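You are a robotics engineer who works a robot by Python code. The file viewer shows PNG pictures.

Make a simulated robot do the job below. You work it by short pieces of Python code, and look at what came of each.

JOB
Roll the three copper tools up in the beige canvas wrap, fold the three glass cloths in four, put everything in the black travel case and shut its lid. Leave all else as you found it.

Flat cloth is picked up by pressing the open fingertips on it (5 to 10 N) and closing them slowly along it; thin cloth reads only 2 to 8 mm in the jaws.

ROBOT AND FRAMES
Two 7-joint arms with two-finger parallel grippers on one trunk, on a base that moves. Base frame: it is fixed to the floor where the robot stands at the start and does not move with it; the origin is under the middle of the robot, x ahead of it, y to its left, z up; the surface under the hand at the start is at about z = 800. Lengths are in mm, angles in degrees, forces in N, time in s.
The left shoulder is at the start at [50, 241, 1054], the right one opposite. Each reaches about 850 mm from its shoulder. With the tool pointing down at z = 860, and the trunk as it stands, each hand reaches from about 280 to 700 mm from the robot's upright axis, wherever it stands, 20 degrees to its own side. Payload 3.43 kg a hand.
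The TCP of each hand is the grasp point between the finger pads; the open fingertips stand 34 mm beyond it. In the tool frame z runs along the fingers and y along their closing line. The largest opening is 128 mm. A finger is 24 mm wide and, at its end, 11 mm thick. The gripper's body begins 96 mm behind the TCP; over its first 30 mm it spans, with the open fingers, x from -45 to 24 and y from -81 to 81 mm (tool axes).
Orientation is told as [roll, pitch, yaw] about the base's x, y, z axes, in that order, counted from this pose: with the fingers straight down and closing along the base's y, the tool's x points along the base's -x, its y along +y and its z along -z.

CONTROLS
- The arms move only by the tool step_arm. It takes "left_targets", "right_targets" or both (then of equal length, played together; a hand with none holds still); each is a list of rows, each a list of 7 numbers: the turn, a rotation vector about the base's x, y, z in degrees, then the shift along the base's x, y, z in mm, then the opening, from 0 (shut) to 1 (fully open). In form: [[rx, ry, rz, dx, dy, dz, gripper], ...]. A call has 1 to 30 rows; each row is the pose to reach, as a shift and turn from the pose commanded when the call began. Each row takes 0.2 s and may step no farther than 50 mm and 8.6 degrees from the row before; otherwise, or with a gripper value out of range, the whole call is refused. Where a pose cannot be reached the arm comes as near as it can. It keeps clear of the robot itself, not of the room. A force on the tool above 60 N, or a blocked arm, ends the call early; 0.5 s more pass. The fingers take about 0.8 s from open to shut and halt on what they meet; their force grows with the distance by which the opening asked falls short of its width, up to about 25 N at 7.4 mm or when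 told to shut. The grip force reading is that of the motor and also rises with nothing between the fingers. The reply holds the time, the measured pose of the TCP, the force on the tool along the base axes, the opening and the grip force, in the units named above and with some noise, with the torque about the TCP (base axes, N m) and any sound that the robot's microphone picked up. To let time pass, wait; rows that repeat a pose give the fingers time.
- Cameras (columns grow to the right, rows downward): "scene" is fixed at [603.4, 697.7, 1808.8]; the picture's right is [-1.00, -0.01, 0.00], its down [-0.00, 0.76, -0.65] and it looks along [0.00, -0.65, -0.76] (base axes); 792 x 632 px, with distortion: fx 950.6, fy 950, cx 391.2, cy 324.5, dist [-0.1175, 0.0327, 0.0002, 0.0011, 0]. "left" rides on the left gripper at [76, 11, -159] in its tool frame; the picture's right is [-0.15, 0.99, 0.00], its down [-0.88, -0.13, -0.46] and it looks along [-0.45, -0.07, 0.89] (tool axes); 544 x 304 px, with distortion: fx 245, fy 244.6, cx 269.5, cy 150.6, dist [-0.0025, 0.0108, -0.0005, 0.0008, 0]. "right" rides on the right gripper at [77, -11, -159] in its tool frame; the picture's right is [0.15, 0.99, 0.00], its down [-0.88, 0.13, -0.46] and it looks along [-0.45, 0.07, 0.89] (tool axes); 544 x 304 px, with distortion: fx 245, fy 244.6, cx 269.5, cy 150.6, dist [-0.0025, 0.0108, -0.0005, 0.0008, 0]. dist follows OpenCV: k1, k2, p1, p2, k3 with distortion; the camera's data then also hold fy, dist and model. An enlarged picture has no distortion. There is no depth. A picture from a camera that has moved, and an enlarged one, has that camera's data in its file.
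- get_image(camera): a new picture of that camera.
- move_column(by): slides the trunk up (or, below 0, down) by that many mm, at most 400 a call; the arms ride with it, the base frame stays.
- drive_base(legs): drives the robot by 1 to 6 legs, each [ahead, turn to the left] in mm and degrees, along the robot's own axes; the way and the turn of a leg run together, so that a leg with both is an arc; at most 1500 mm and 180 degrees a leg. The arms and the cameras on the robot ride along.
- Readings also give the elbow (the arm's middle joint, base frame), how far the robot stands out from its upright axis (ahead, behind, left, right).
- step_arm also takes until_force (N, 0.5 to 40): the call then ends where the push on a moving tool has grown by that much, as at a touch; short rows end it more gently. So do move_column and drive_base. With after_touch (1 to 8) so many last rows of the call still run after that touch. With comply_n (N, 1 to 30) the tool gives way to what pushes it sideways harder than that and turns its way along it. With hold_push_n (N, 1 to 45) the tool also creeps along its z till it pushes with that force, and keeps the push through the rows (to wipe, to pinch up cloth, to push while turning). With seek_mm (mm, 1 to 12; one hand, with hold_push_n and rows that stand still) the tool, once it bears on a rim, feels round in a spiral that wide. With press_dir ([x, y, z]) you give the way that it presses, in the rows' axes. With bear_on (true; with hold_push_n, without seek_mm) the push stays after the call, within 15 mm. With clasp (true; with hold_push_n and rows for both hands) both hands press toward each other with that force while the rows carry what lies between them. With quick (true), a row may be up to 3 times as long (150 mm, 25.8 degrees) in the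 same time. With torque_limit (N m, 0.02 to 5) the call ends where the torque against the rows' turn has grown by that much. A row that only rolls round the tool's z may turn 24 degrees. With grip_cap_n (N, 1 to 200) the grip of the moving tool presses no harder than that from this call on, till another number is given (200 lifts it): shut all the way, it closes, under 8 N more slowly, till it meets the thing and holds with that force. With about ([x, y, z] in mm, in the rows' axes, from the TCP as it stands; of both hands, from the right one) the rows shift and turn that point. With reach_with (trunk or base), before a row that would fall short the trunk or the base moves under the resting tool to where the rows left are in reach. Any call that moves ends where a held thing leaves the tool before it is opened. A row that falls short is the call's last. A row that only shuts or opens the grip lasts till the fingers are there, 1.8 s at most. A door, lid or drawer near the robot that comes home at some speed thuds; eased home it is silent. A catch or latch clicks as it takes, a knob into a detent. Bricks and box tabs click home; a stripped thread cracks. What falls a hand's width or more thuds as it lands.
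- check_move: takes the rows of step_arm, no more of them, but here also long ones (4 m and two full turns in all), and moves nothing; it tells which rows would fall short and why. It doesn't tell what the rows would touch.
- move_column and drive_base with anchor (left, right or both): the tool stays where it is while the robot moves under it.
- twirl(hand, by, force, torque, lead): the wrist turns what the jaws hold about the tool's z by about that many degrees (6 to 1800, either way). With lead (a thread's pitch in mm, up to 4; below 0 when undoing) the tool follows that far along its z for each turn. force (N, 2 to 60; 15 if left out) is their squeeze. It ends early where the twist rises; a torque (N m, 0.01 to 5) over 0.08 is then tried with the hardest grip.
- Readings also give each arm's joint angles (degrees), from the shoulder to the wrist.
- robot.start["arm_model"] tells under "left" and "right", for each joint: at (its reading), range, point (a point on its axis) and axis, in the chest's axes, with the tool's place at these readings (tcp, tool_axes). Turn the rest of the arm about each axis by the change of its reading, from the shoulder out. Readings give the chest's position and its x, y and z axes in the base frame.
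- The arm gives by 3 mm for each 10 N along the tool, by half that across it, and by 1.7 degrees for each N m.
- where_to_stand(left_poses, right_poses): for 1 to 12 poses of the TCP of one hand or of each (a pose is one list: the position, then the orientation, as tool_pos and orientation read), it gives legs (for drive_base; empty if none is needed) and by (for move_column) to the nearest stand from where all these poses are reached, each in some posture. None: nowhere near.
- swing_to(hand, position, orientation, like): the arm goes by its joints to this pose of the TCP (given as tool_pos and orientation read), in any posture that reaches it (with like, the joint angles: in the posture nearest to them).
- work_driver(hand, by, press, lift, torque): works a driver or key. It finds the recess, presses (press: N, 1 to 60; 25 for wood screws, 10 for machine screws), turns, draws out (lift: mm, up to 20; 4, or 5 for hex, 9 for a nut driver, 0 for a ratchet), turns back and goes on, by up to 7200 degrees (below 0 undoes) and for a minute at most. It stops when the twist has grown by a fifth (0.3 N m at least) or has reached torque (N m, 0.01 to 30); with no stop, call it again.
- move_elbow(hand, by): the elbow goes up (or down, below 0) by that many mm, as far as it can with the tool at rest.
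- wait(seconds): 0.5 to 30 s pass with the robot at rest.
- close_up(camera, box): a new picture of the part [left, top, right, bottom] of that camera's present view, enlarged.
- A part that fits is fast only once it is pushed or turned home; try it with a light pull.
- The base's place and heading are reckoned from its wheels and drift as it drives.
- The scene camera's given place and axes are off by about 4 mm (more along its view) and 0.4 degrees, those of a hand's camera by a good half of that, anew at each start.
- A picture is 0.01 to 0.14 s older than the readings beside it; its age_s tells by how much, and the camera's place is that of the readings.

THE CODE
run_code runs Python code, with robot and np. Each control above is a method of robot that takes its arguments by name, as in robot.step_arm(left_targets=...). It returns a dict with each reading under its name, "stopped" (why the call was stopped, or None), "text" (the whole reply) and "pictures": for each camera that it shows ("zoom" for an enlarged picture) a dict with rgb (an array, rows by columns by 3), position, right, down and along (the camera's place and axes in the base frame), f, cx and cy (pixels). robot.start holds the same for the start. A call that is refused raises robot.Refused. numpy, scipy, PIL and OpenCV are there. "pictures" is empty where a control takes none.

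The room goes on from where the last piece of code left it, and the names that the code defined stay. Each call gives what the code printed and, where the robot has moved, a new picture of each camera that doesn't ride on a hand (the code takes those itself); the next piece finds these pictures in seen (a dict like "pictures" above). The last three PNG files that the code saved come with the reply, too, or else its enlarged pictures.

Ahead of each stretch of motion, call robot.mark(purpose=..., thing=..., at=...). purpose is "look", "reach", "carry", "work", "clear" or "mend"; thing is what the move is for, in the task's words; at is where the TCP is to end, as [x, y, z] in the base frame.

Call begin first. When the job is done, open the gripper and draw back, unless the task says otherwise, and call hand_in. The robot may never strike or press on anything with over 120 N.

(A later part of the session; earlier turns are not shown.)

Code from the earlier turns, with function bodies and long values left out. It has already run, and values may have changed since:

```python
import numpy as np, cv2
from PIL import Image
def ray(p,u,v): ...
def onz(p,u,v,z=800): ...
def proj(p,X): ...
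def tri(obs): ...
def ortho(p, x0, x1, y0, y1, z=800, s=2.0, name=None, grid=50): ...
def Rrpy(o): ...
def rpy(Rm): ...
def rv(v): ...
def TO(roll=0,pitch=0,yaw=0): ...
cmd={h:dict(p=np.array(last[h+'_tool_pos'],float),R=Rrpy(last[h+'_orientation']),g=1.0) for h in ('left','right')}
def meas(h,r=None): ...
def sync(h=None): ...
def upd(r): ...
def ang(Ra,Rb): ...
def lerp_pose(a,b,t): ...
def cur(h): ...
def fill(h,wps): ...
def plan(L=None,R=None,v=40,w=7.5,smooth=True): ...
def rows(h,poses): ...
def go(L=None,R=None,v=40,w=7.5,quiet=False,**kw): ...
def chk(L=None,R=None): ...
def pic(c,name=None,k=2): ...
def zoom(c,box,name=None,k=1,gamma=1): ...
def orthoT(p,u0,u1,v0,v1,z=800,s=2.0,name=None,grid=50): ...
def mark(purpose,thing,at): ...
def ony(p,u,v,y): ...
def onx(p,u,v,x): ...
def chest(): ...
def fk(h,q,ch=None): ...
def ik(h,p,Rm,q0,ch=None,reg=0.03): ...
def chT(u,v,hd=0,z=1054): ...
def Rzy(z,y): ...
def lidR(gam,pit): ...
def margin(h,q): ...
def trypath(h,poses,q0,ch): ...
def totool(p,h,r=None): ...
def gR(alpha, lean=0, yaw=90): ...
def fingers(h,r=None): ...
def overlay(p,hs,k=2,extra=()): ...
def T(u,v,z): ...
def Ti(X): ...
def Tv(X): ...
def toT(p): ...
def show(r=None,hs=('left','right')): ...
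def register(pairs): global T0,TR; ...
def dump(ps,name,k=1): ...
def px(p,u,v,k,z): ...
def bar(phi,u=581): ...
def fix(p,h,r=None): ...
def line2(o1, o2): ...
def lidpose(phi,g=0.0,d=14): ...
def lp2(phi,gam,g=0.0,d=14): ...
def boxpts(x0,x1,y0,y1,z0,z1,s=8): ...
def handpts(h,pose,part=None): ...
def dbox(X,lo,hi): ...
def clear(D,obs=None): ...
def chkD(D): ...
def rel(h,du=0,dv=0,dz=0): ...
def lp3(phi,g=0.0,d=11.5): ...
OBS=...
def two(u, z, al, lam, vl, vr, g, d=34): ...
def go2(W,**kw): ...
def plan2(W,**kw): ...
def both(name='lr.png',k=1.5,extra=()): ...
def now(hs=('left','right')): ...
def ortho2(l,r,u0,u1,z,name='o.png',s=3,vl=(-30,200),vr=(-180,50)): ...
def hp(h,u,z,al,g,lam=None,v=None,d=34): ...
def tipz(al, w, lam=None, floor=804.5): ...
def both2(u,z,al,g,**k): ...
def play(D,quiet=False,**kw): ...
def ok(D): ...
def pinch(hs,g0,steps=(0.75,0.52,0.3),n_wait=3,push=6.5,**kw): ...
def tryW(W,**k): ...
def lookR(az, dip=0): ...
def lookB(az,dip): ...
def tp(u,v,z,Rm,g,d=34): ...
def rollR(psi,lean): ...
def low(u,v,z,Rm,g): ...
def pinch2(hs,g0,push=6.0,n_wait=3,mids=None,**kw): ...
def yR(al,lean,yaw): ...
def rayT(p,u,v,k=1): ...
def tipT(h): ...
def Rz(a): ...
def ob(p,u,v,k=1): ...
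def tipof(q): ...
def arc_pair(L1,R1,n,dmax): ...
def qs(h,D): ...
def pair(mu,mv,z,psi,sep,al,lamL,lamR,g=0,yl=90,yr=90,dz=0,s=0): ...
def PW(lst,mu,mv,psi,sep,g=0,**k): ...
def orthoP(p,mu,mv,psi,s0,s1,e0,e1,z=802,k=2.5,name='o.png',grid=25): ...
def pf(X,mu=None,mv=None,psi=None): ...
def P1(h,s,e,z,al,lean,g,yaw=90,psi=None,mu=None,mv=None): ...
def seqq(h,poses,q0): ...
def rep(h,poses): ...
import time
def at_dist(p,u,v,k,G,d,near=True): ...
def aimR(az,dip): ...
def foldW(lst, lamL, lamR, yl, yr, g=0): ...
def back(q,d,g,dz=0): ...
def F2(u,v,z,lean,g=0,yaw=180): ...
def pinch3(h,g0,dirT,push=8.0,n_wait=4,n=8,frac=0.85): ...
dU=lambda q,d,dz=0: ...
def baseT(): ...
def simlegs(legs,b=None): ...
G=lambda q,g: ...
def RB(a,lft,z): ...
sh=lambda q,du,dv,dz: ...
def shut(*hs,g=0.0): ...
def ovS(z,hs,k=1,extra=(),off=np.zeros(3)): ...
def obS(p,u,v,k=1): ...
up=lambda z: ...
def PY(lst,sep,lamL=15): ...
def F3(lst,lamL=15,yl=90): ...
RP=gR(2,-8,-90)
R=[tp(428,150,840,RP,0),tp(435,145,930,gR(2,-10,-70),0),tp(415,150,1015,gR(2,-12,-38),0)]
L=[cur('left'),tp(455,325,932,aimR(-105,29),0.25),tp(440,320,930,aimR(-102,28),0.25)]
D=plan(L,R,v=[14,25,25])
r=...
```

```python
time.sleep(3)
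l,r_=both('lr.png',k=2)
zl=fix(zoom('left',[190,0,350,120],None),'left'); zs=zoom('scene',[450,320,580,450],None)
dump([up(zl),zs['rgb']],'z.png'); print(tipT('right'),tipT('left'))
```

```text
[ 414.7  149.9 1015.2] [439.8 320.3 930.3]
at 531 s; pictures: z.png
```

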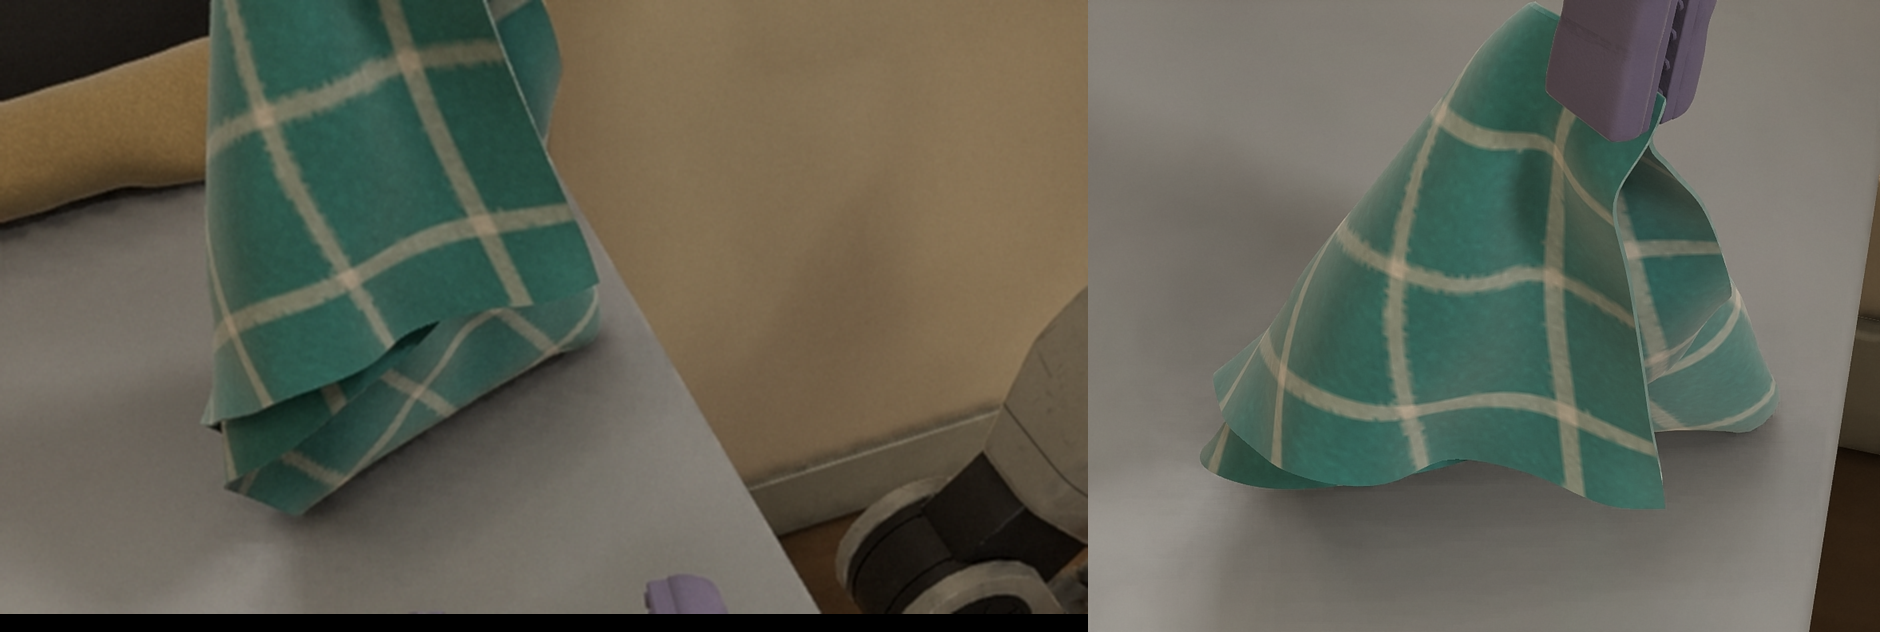

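View /workdir/runs/start0/lr.png

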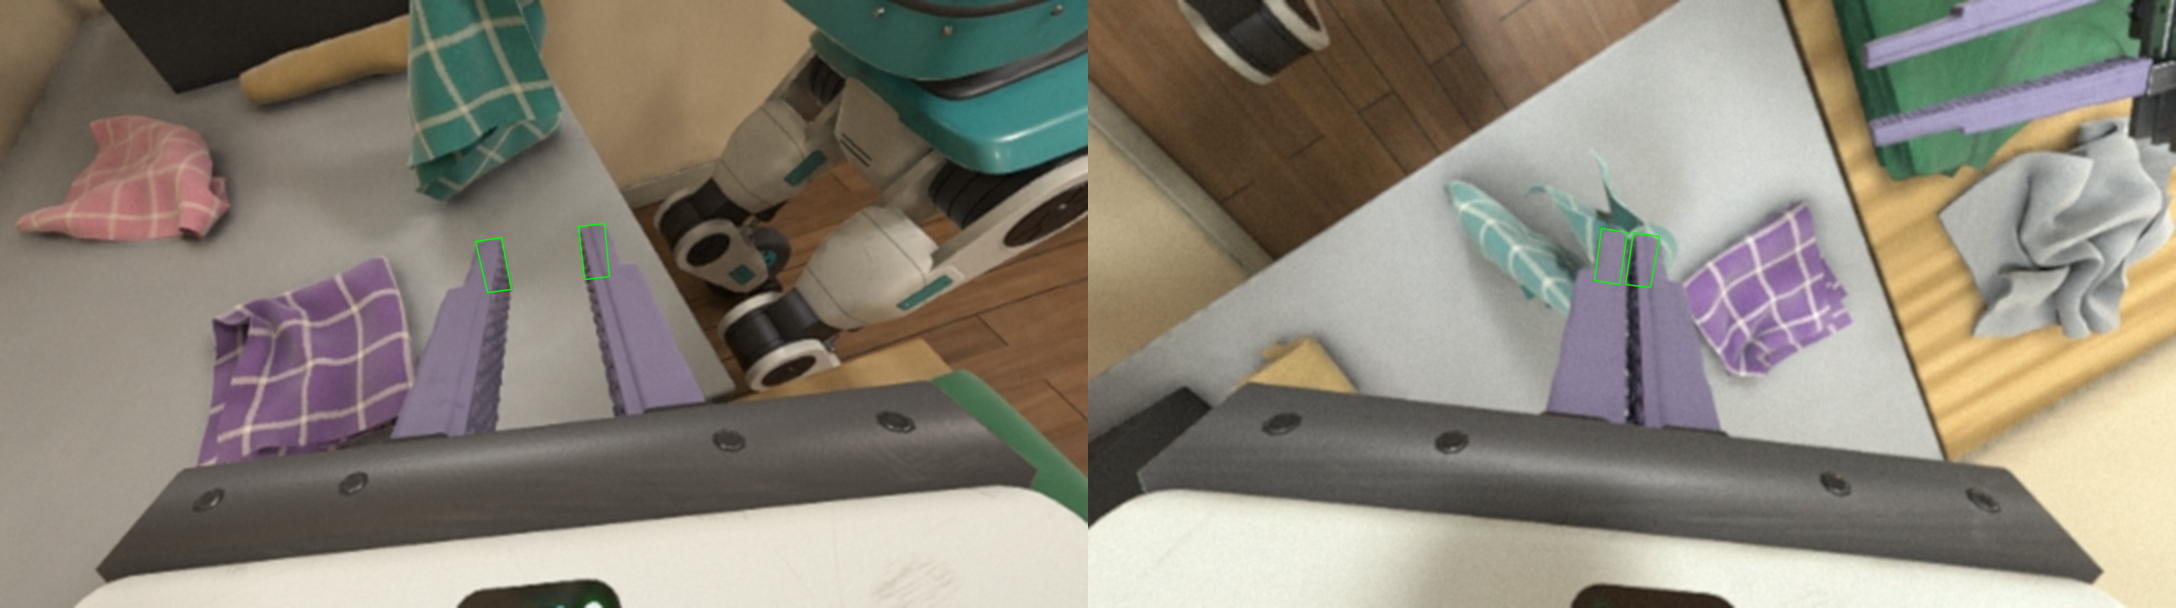

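```python
zr=fix(zoom('right',[190,55,300,145],None),'right')
dump([up(zr),zs['rgb']],'z.png')
X,e=tri([ob(zl,598,283,2),obS(zs,575,507,1),ob(r_,1597-1088,152,2)]); print('outer',X.round(),e)
X,e=tri([ob(zl,524,305,2),obS(zs,490,494,1)]); print('outer b20',X.round(),e)
X,e=tri([ob(zl,388,343,2),obS(zs,333,468,1)]); print('outer b60',X.round(),e)
X,e=tri([obS(zs,645,292,1),ob(r_,1528-1088,192,2)]); print('inner',X.round(),e)
```

```text
outer [388. 170. 893.] [1.2, 2.3, 1.9]
outer b20 [407. 166. 889.] [0.8, 0.8]
outer b60 [445. 172. 894.] [0.6, 0.6]
inner [381. 123. 924.] [2.1, 2.1]
at 531 s; pictures: z.png
```

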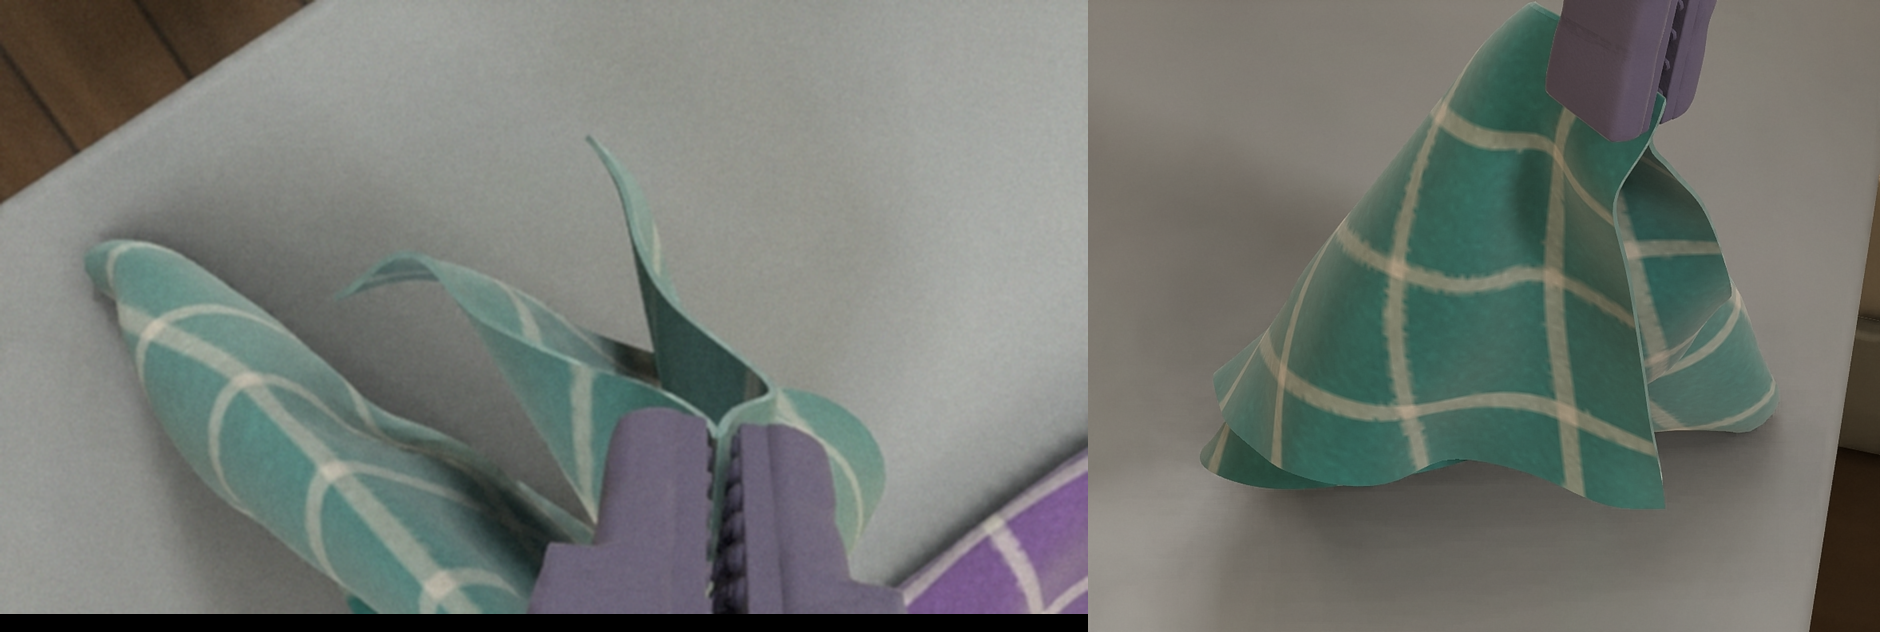

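```python
R=[tp(430,150,1075,gR(-4,-55,-90),0)]
L=[tp(440,345,1000,aimR(-98,25),0.3)]
D=plan(L,R,v=20,w=6); print(ok(D)); clear(D); qs('left',D); qs('right',D)
if ok(D):
    r=play(D); time.sleep(3)
```

```text
True
12 rows {'hands': (171.5, 0)}
left 0.0 10.4 [ 113.   57. -122.   51.   -9.  105.  -99.] [ 181.  521. 1117.]
right 0.0 18.9 [102.  21. -76.  79. -52.  63. -30.] [ 284. -305. 1123.]
t 533.9 stopped: None
  left T [ 443.4  375.9 1014.9] z [-12. -90. -42.] y [-99.  13.  -0.] F [ 0.2 -1.1 -0.3] w 37.8 gf 0.0 q [112, 58, -120, 51, -10, 104, -98] elb [ 179.  524. 1114.]
  right T [ 431.4  122.3 1094.5] z [ -4.  82. -57.] y [100.   0.  -7.] F [-0.6  3.6 -1.1] w 2.4 gf 25.1 q [103, 21, -77, 79, -51, 63, -30] elb [ 283. -305. 1124.]
   > stops so far: 1
at 534 s; pictures: scene
```

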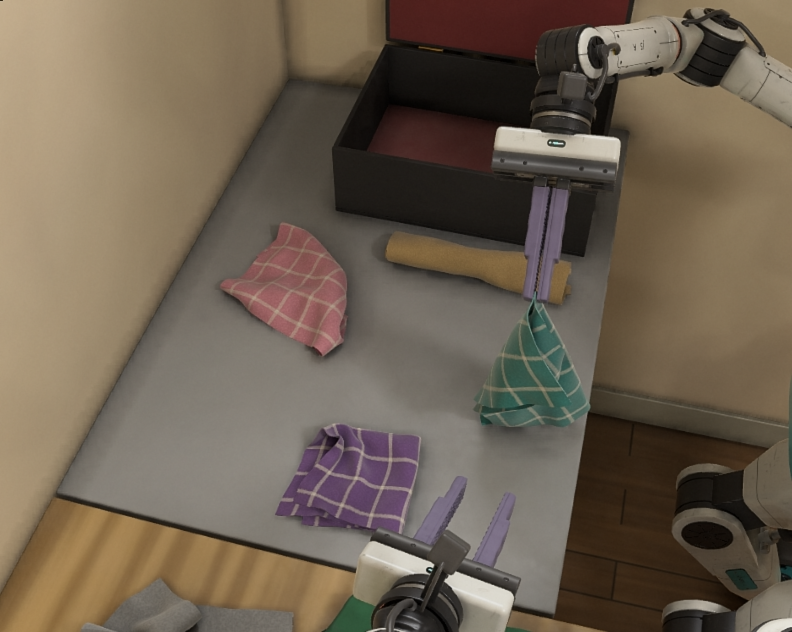

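```python
time.sleep(3)
l,r_=both('lr.png',k=2)
zl=fix(zoom('left',[190,0,350,130],None),'left'); zs=zoom('scene',[440,280,590,470],None)
dump([up(zl),zs['rgb']],'z.png'); print(tipT('right'),tipT('left'))
```

```text
[ 430.   150.2 1075.2] [ 439.3  345.4 1000.6]
at 536 s; pictures: z.png
```

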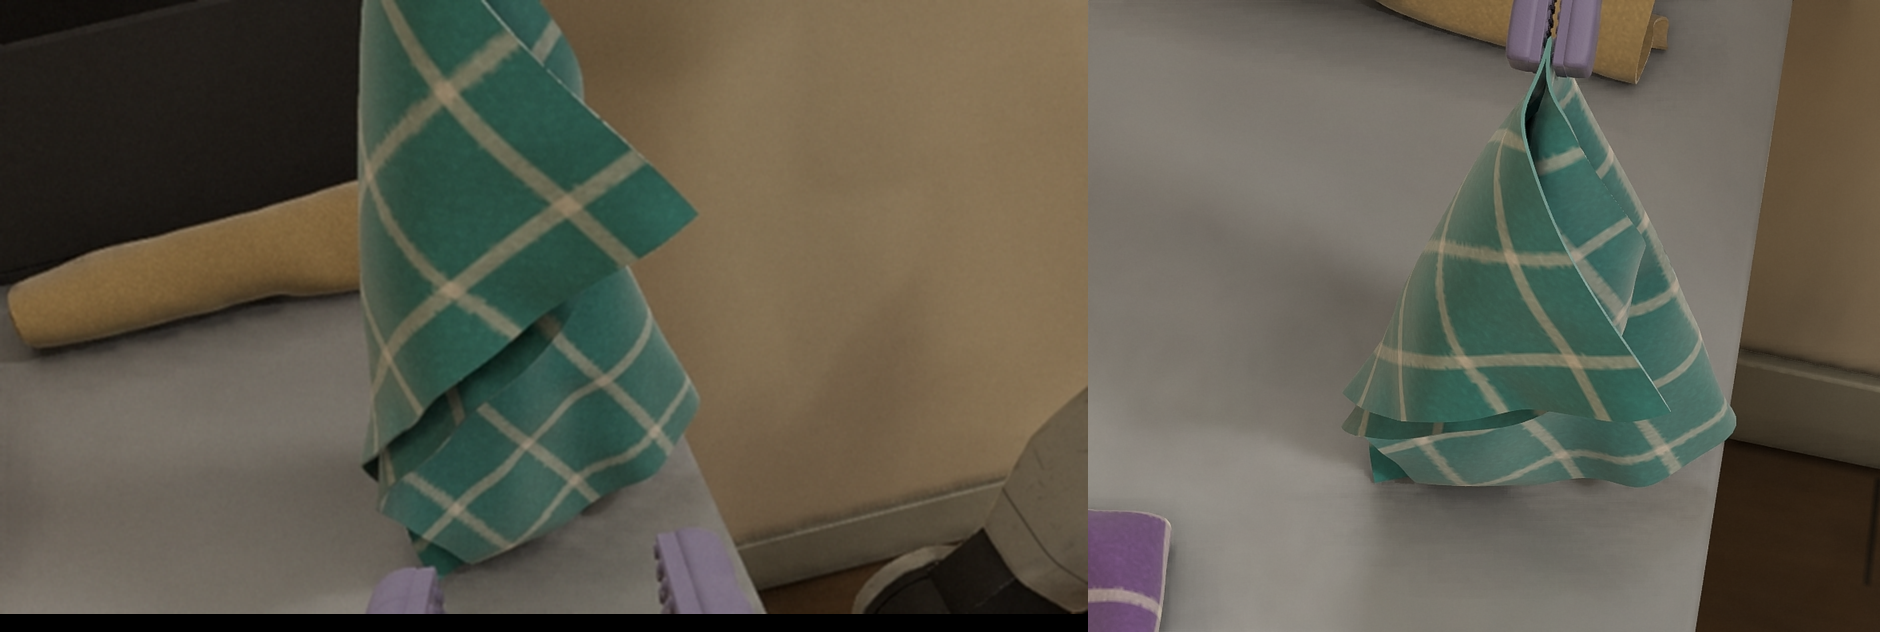

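View /workdir/runs/start0/lr.png

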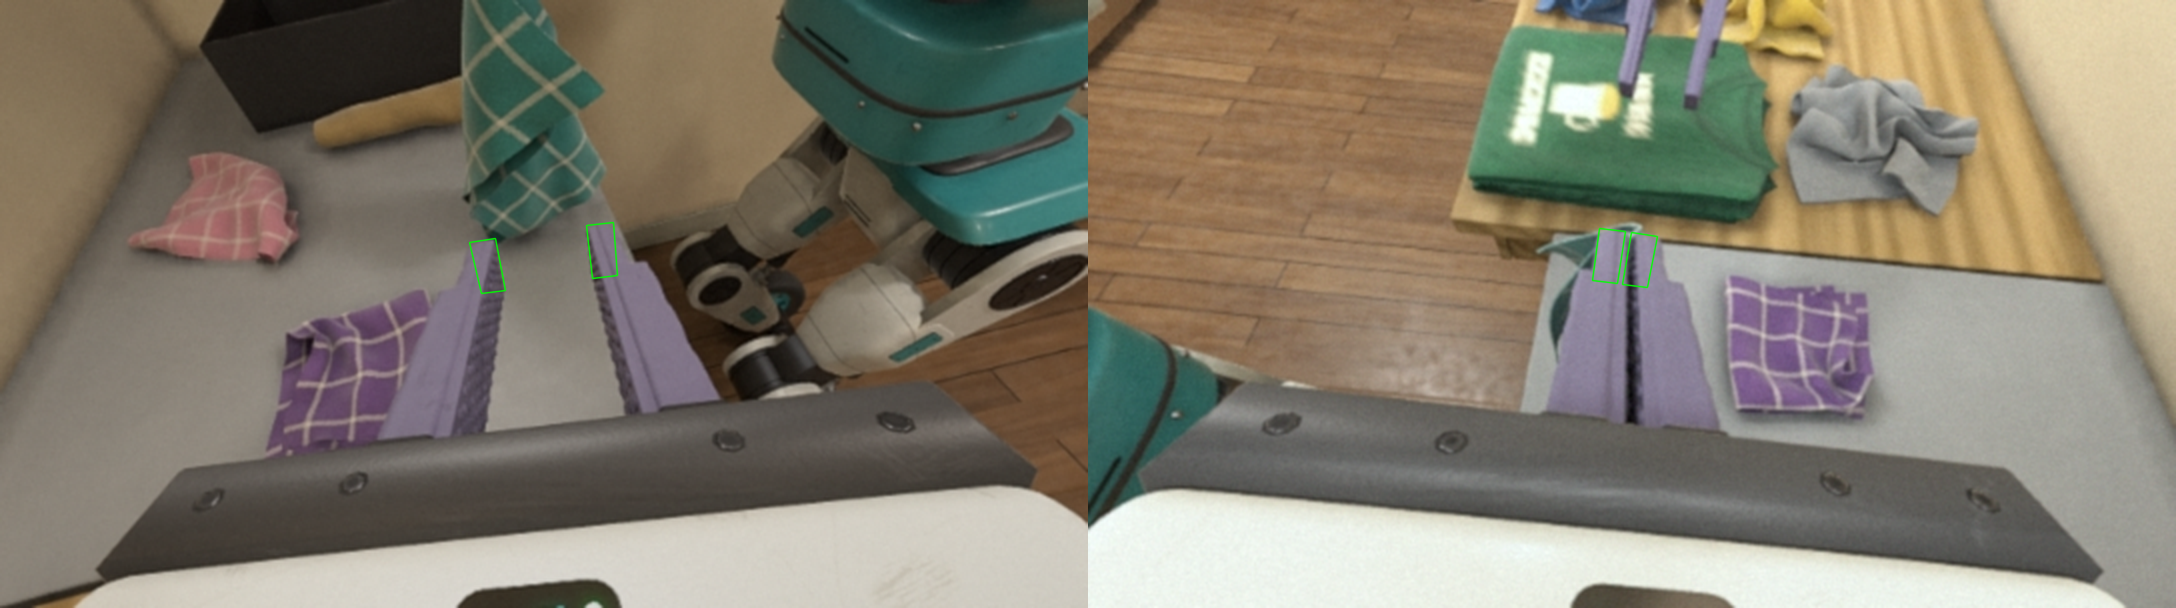

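```python
R=[tp(445,50,1100,gR(-4,-50,-90),0),tp(450,-45,1095,gR(-4,-48,-90),0),tp(450,-25,1050,gR(-4,-45,-90),0),tp(445,80,990,gR(-3,-38,-90),0),tp(440,200,965,gR(-2,-32,-90),0)]
L=[cur('left')]*2+[tp(440,352,985,aimR(-97,27),0.3),tp(440,365,950,aimR(-96,29),0.3),tp(440,375,925,aimR(-95,31),0.3)]
D=plan(L,R,v=[30,30,25,25,25]); print(ok(D)); clear(D); qs('left',D); qs('right',D)
if ok(D):
    mark('mend','teal glass cloth, let the strip hang flat',R[-1][0]); r=play(D); time.sleep(3)
```

```text
True
21 rows {'hands': (161.1, 20)}
left 0.0 10.2 [ 109.   60. -123.   53.  -16.   99. -105.] [ 170.  532. 1097.]
right 0.0 23.7 [105.   1. -87.  63. -61.  72. -28.] [ 295. -196. 1138.]
t 541.1 stopped: None
  left T [442.5 404.6 942.8] z [ -8. -85. -51.] y [-100.    9.   -0.] F [-0.  -2.3 -0.4] w 37.8 gf 0.1 q [109, 60, -124, 52, -15, 99, -105] elb [ 172.  532. 1098.]
  right T [441.3 182.  993.5] z [ -3.  54. -84.] y [100.   0.  -3.] F [-0.1  2.2 -1.7] w 2.4 gf 24.9 q [105, 1, -86, 63, -62, 72, -28] elb [ 296. -198. 1136.]
   > stops so far: 1
at 541 s; pictures: scene
```

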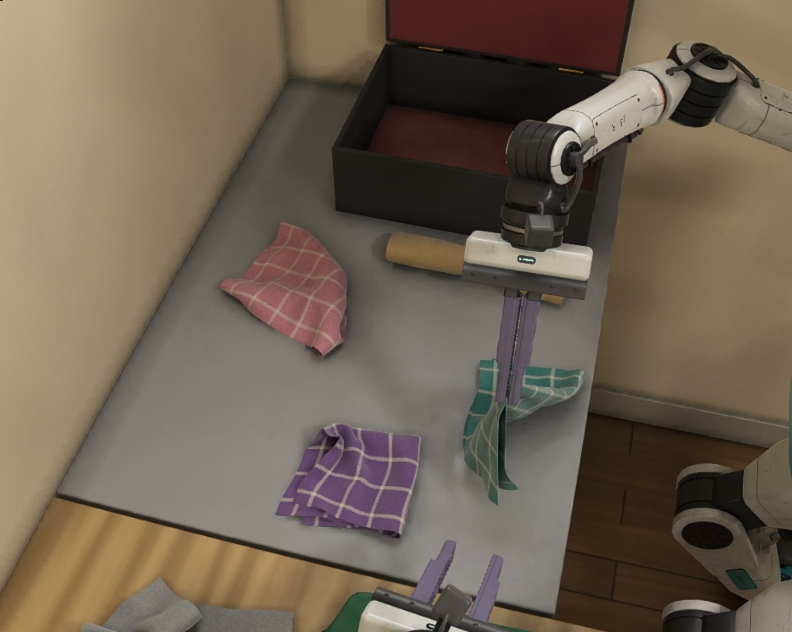

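```python
time.sleep(3)
l,r_=both('lr.png',k=2)
zl=fix(zoom('left',[190,0,350,130],None),'left'); zs=zoom('scene',[440,300,590,490],None)
dump([up(zl),zs['rgb']],'z.png'); print(tipT('right'),tipT('left'))
```

```text
[440.3 200.3 964.8] [439.9 375.5 925.3]
at 543 s; pictures: z.png
```

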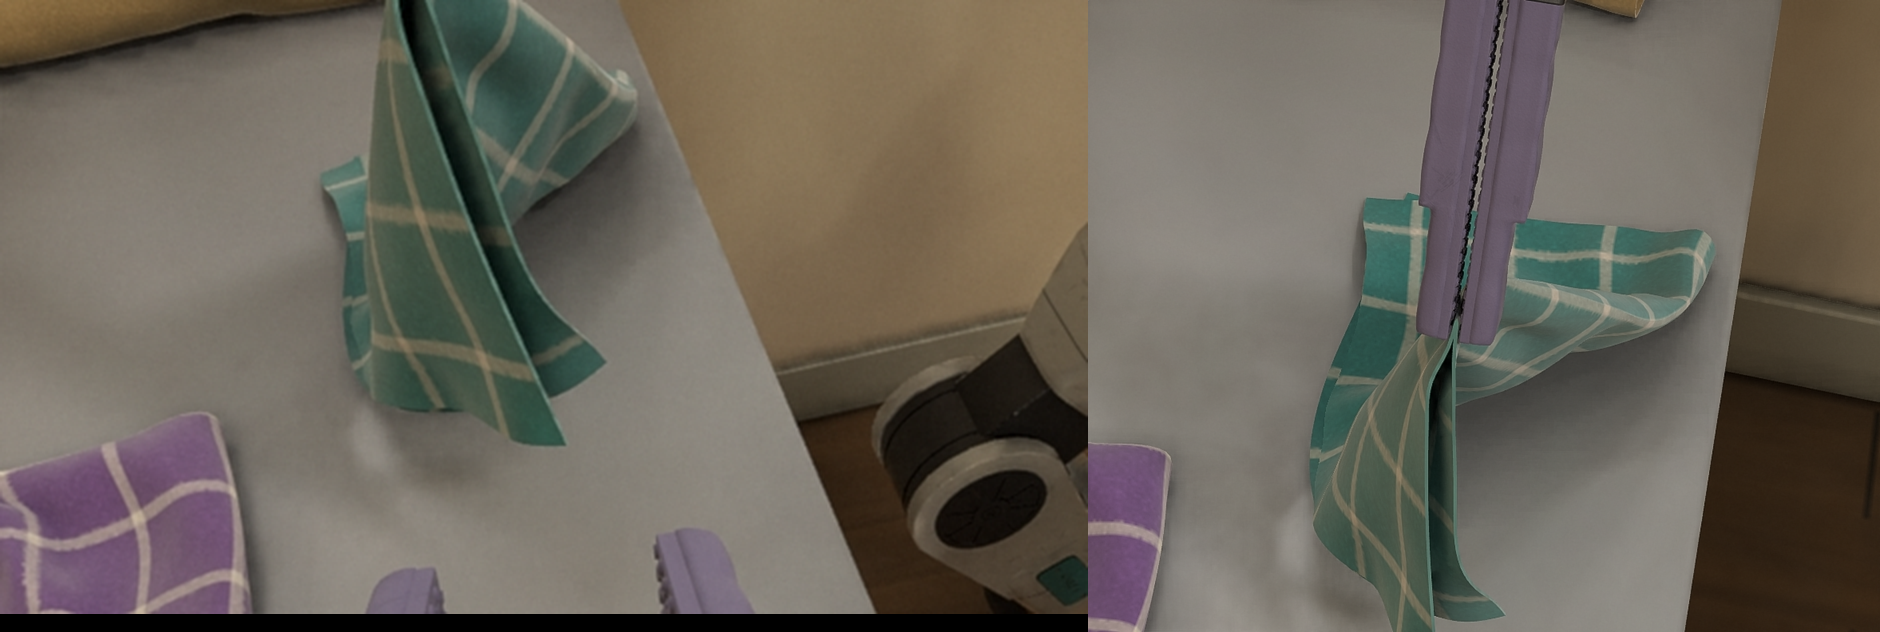

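View /workdir/runs/start0/lr.png

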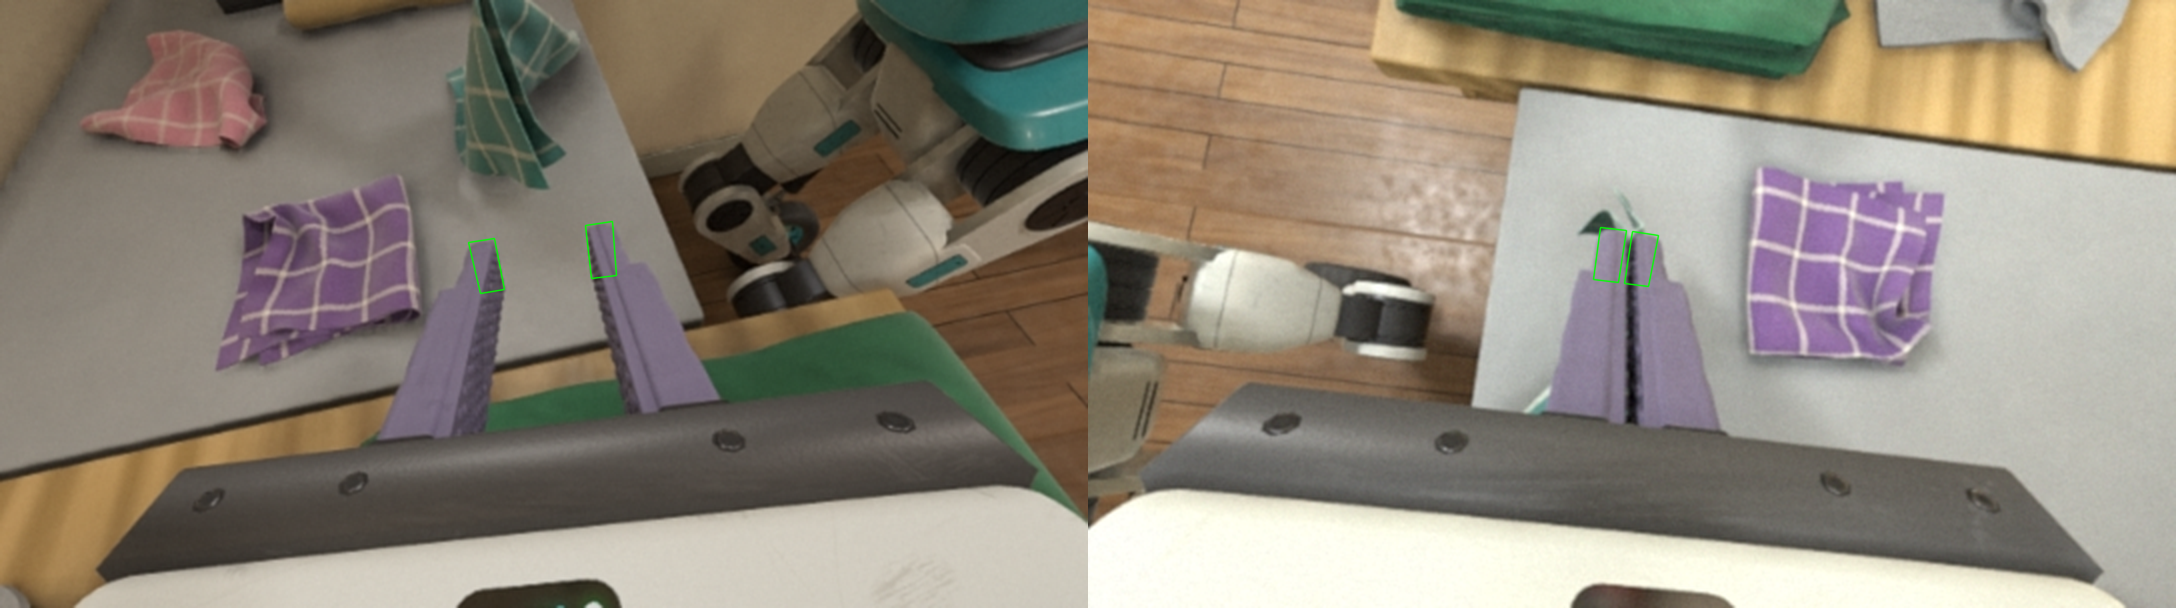

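```python
zr=fix(zoom('right',[225,80,300,130],None),'right'); zs=zoom('scene',[465,455,535,510],None); zl=fix(zoom('left',[235,55,295,100],None),'left')
Image.fromarray(np.vstack([np.hstack([up(zl),up(zr)]),np.pad(zs['rgb'],((0,0),(0,2176-792),(0,0)))])).save('z.png')
```

```text
at 543 s; pictures: none, as the robot has not moved
```

View /workdir/runs/start0/z.png

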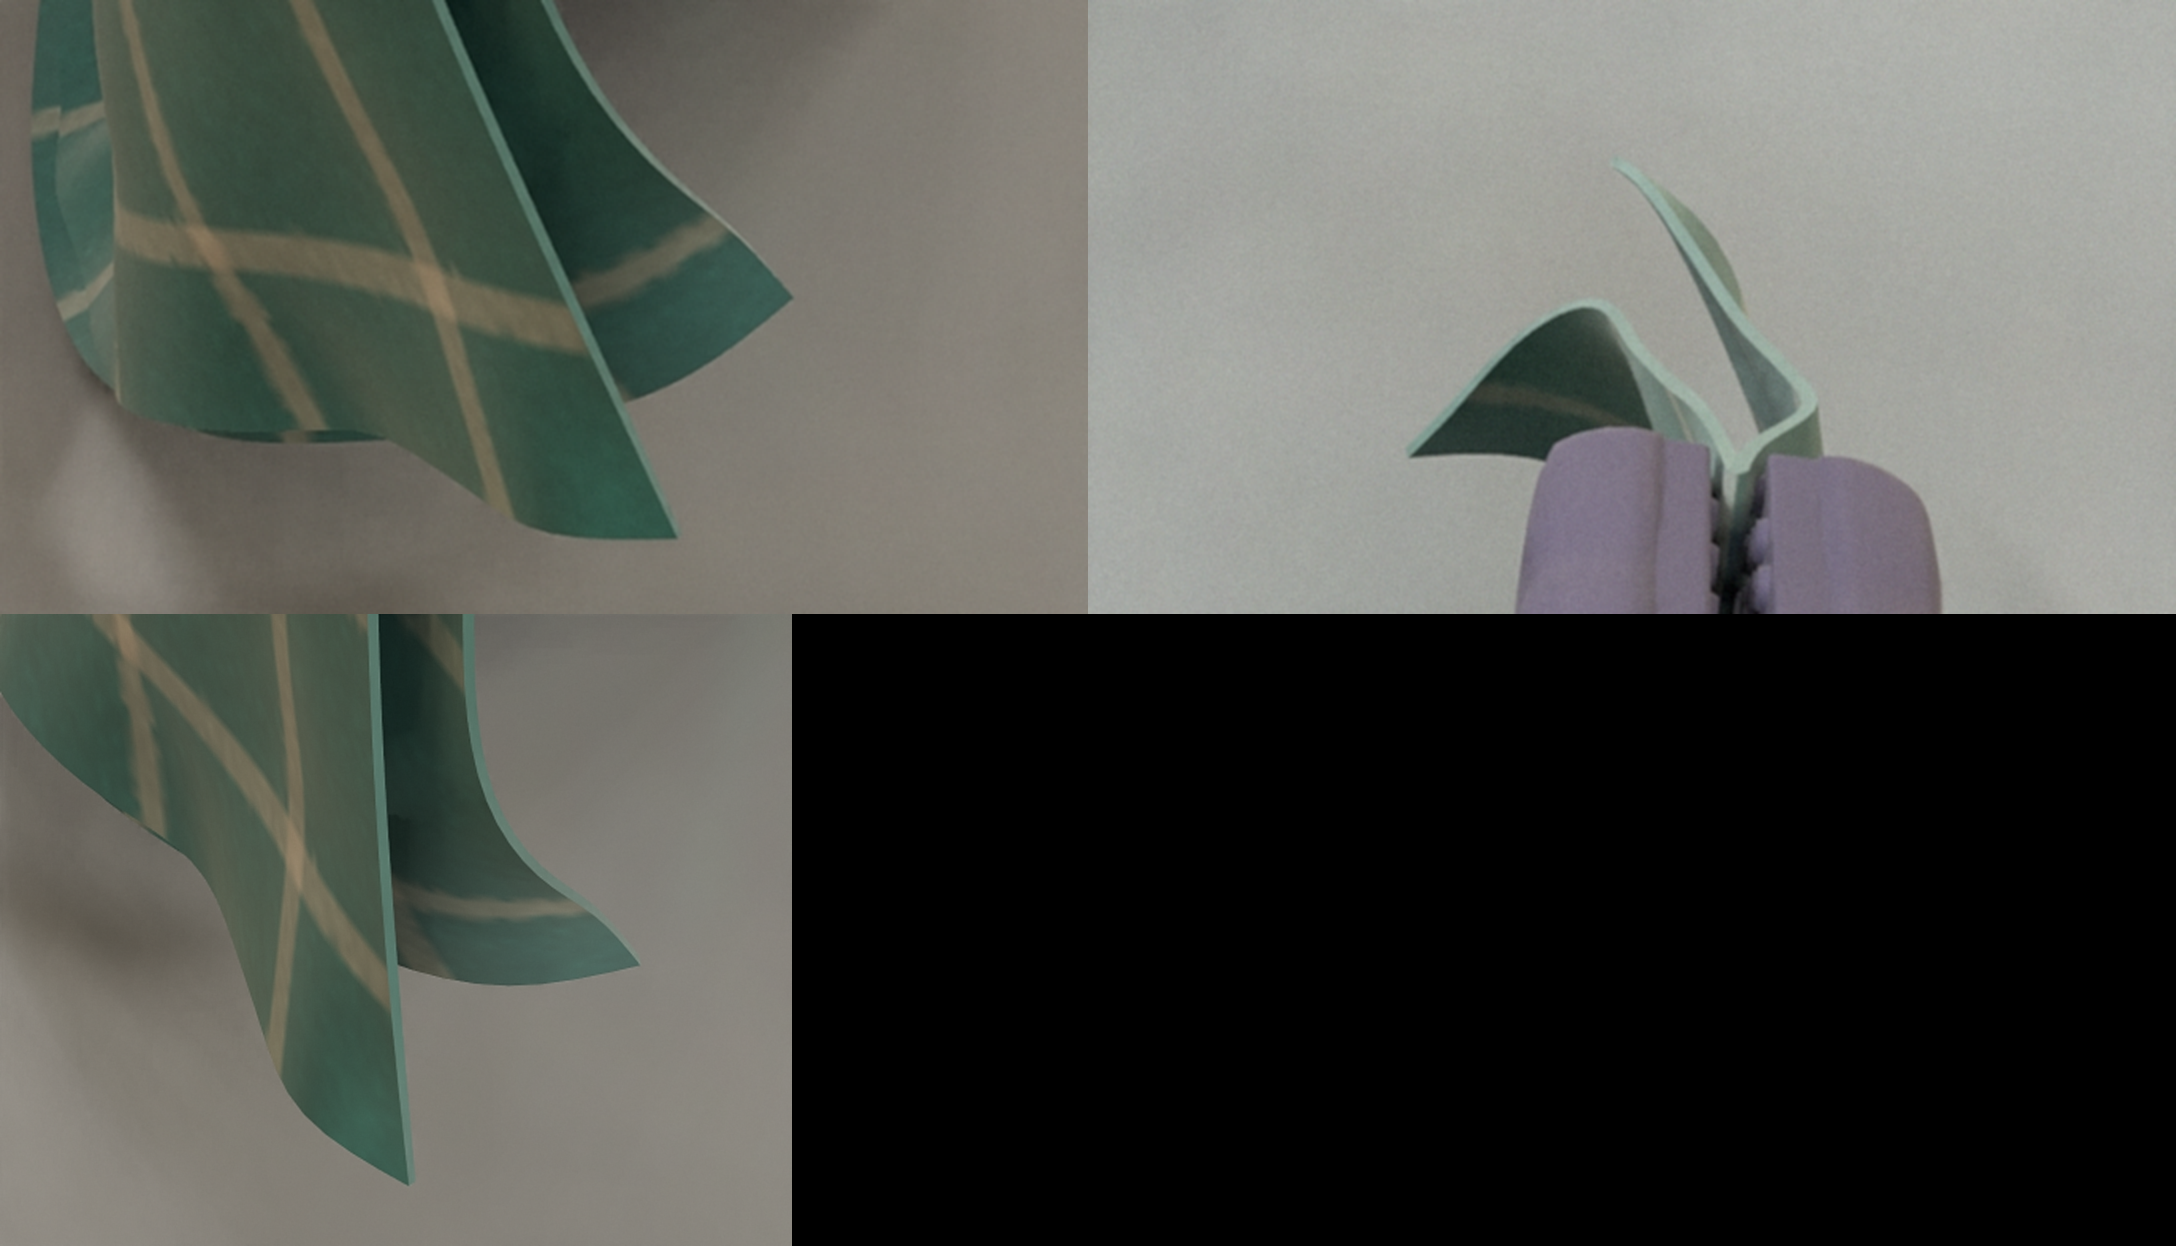

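```python
P={'O':((678,538),(1615,158),(412,1185)),'I':((793,297),(1408,456),(640,965)),'Oe20':((582,335),None,(393,995)),'Ob20':((503,512),None,(275,1070)),'Ie20':((722,225),(1478,385),(592,908)),'Ib20':((622,400),None,(432,973))}
XX={}
for n,(a,b,c) in P.items():
    o=[ob(zl,*a,2),obS(zs,c[0],c[1]-614,1)]+([ob(zr,b[0]-1088,b[1],2)] if b else [])
    X,e=tri(o); XX[n]=X; print(n,X.round(),e,round(np.linalg.norm(X-tipT('right'))))
```

```text
O [425. 267. 856.] [0.4, 1.2, 1.2] 129
I [407. 232. 851.] [0.1, 1.2, 1.2] 123
Oe20 [430. 255. 872.] [0.4, 0.4] 108
Ob20 [441. 253. 850.] [0.5, 0.5] 126
Ie20 [414. 237. 867.] [0.4, 2.2, 2.0] 108
Ib20 [427. 234. 844.] [0.1, 0.1] 127
at 543 s; pictures: none, as the robot has not moved
```

```python
OBS['shirts']=([250,375,800],[605,680,853])
a_=np.array([0.7071,-0.7071,0]); n_=np.array([0.7071,0.7071,0])
Rm=aimR(-45,22)
tgt=a_*140+n_*470+np.array([0,0,853]); print(tgt)
q=tp(*tgt,Rm,0.42)
L=[back(q,75,0.42,10),back(q,45,0.42),q]
D=plan(L=L,v=[30,20,16]); print(ok(D)); clear(D); rep('left',L)
```

```text
[431.3 233.3 853. ]
True
12 rows {'hands': (97.3, 10), 'lf-shirts': (42.4, 8), 'lb-shirts': (16.7, 11), 'lf-table': (41.9, 11)}
   l [382. 283. 891.] 0.0 11 [103, 109, -115, 133, -55, 24, -51] [ -70.  574. 1028.]
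   l [402. 263. 870.] 0.0 12 [101, 101, -119, 131, -56, 16, -51] [ -32.  582. 1037.]
   l [431. 233. 853.] 0.1 14 [98, 90, -120, 128, -67, 6, -38] [  27.  584. 1047.]
at 543 s; pictures: scene
```

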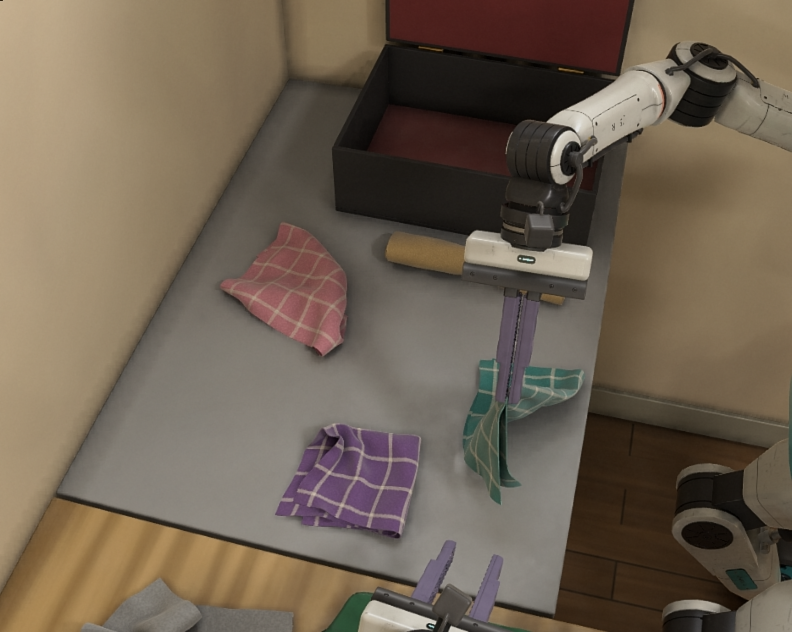

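```python
Rm=aimR(-46,24); q=tp(*tgt,Rm,0.45)
D=plan(L=[back(q,80,0.45,10),back(q,55,0.45)],v=[30,20])
if ok(D):
    mark('reach','teal glass cloth, the two free corners',q[0]); r=play(D); time.sleep(2)
    zr=fix(zoom('right',[225,80,300,130],None),'right'); zs=zoom('scene',[465,455,535,510],None); zl=fix(zoom('left',[215,65,325,155],None),'left')
    Image.fromarray(np.vstack([np.hstack([up(zl),up(zr)]),np.pad(zs['rgb'],((0,0),(0,2176-792),(0,0)))])).save('z.png')
```

```text
t 545.5 stopped: None
  left T [374.3 291.7 889. ] z [ 64. -66. -40.] y [-72. -69.   0.] F [ 0.3 -0.7  1. ] w 57.8 gf 0.0 q [107, 103, -121, 131, -60, 22, -46] elb [ -42.  580. 1029.]
   > stops so far: 1
at 546 s; pictures: scene
```

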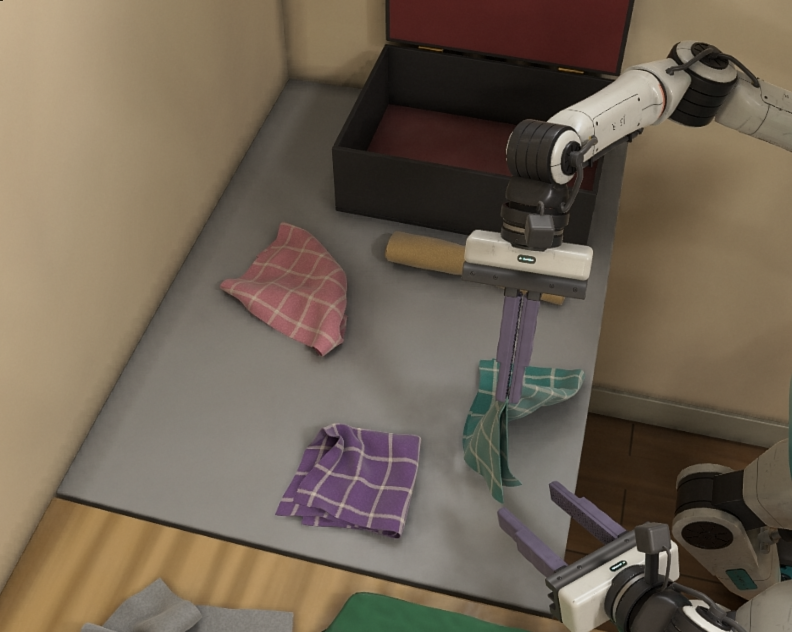

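View /workdir/runs/start0/z.png

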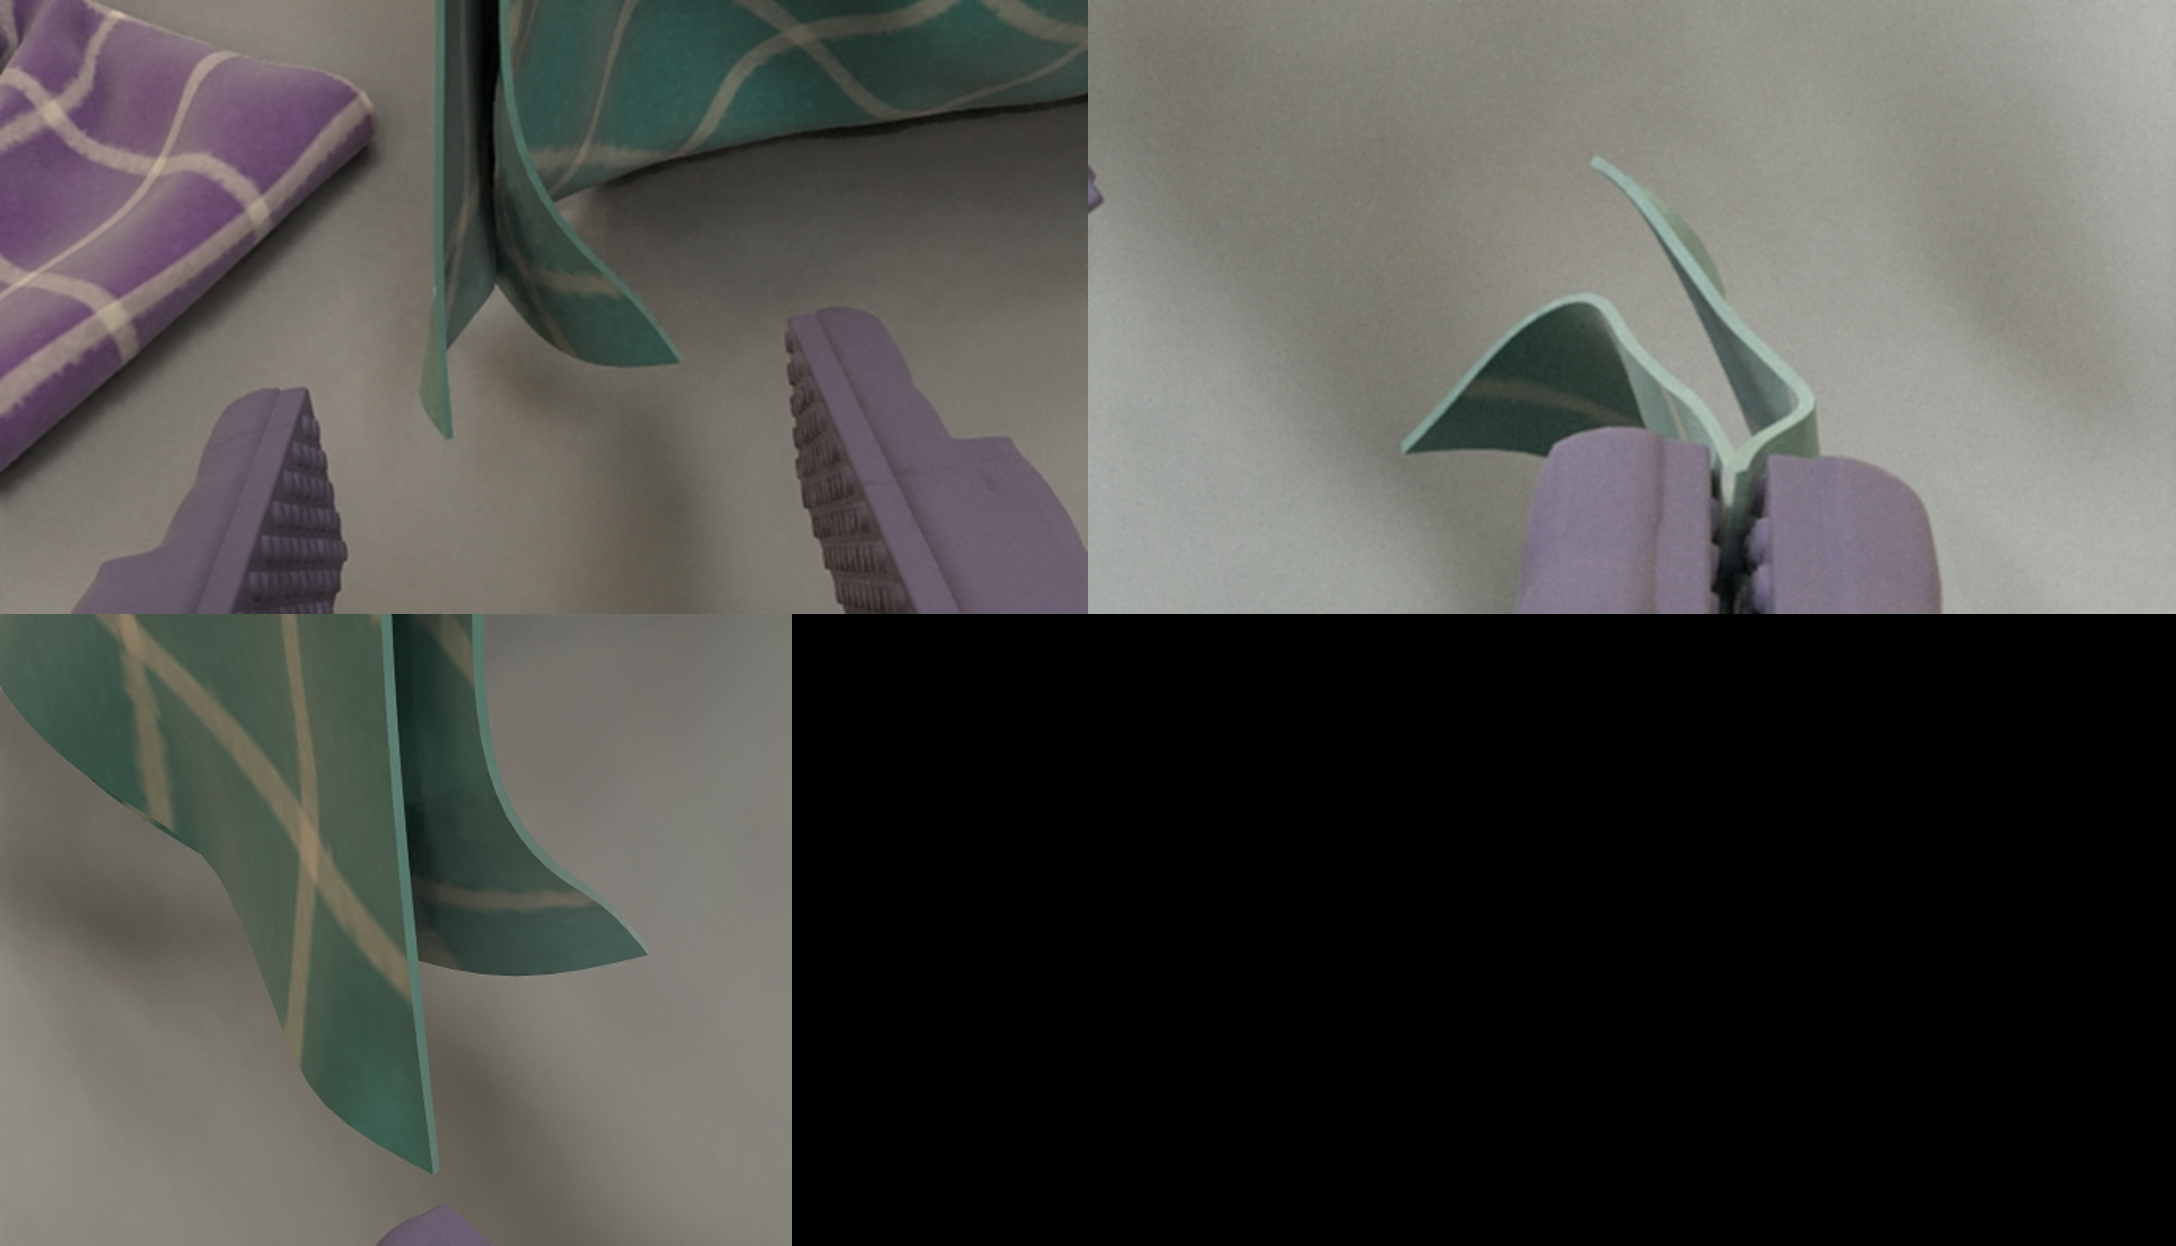

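```python
for n,(a,b,c) in {'O':((450,438),(1595,160),(437,1173)),'I':((680,361),(1402,451),(648,955))}.items():
    X,e=tri([ob(zl,*a,2),obS(zs,c[0],c[1]-614,1),ob(zr,b[0]-1088,b[1],2)]); print(n,X.round(),e,round(X@a_),round(X@n_))
t0=a_*139+n_*468+np.array([0,0,853]); 
L=[tp(*t0,Rm,0.43)]+[tp(*(t0+n_*d),Rm,g) for d,g in ((3,0.35),(6,0.27),(9,0.19),(11,0.115),(11,0.115))]
D=plan(L=L,v=16)
if ok(D):
    r=play(D); time.sleep(1)
    zs=zoom('scene',[465,455,535,510],None); zl=fix(zoom('left',[215,65,325,155],None),'left'); dump([up(zl),zs['rgb']],'z.png')
```

```text
O [423. 265. 856.] [0.4, 1.1, 1.2] 112 486
I [407. 232. 852.] [0.5, 1.3, 0.9] 124 451
t 547.4 stopped: None
  left T [415.  263.  866.9] z [ 64. -66. -40.] y [-72. -70.   0.] F [ 1.2 -1.9 -0.8] w 14.8 gf 0.1 q [102, 90, -122, 126, -63, 10, -41] elb [  29.  584. 1048.]
   > stops so far: 1
at 548 s; pictures: scene, z.png
```

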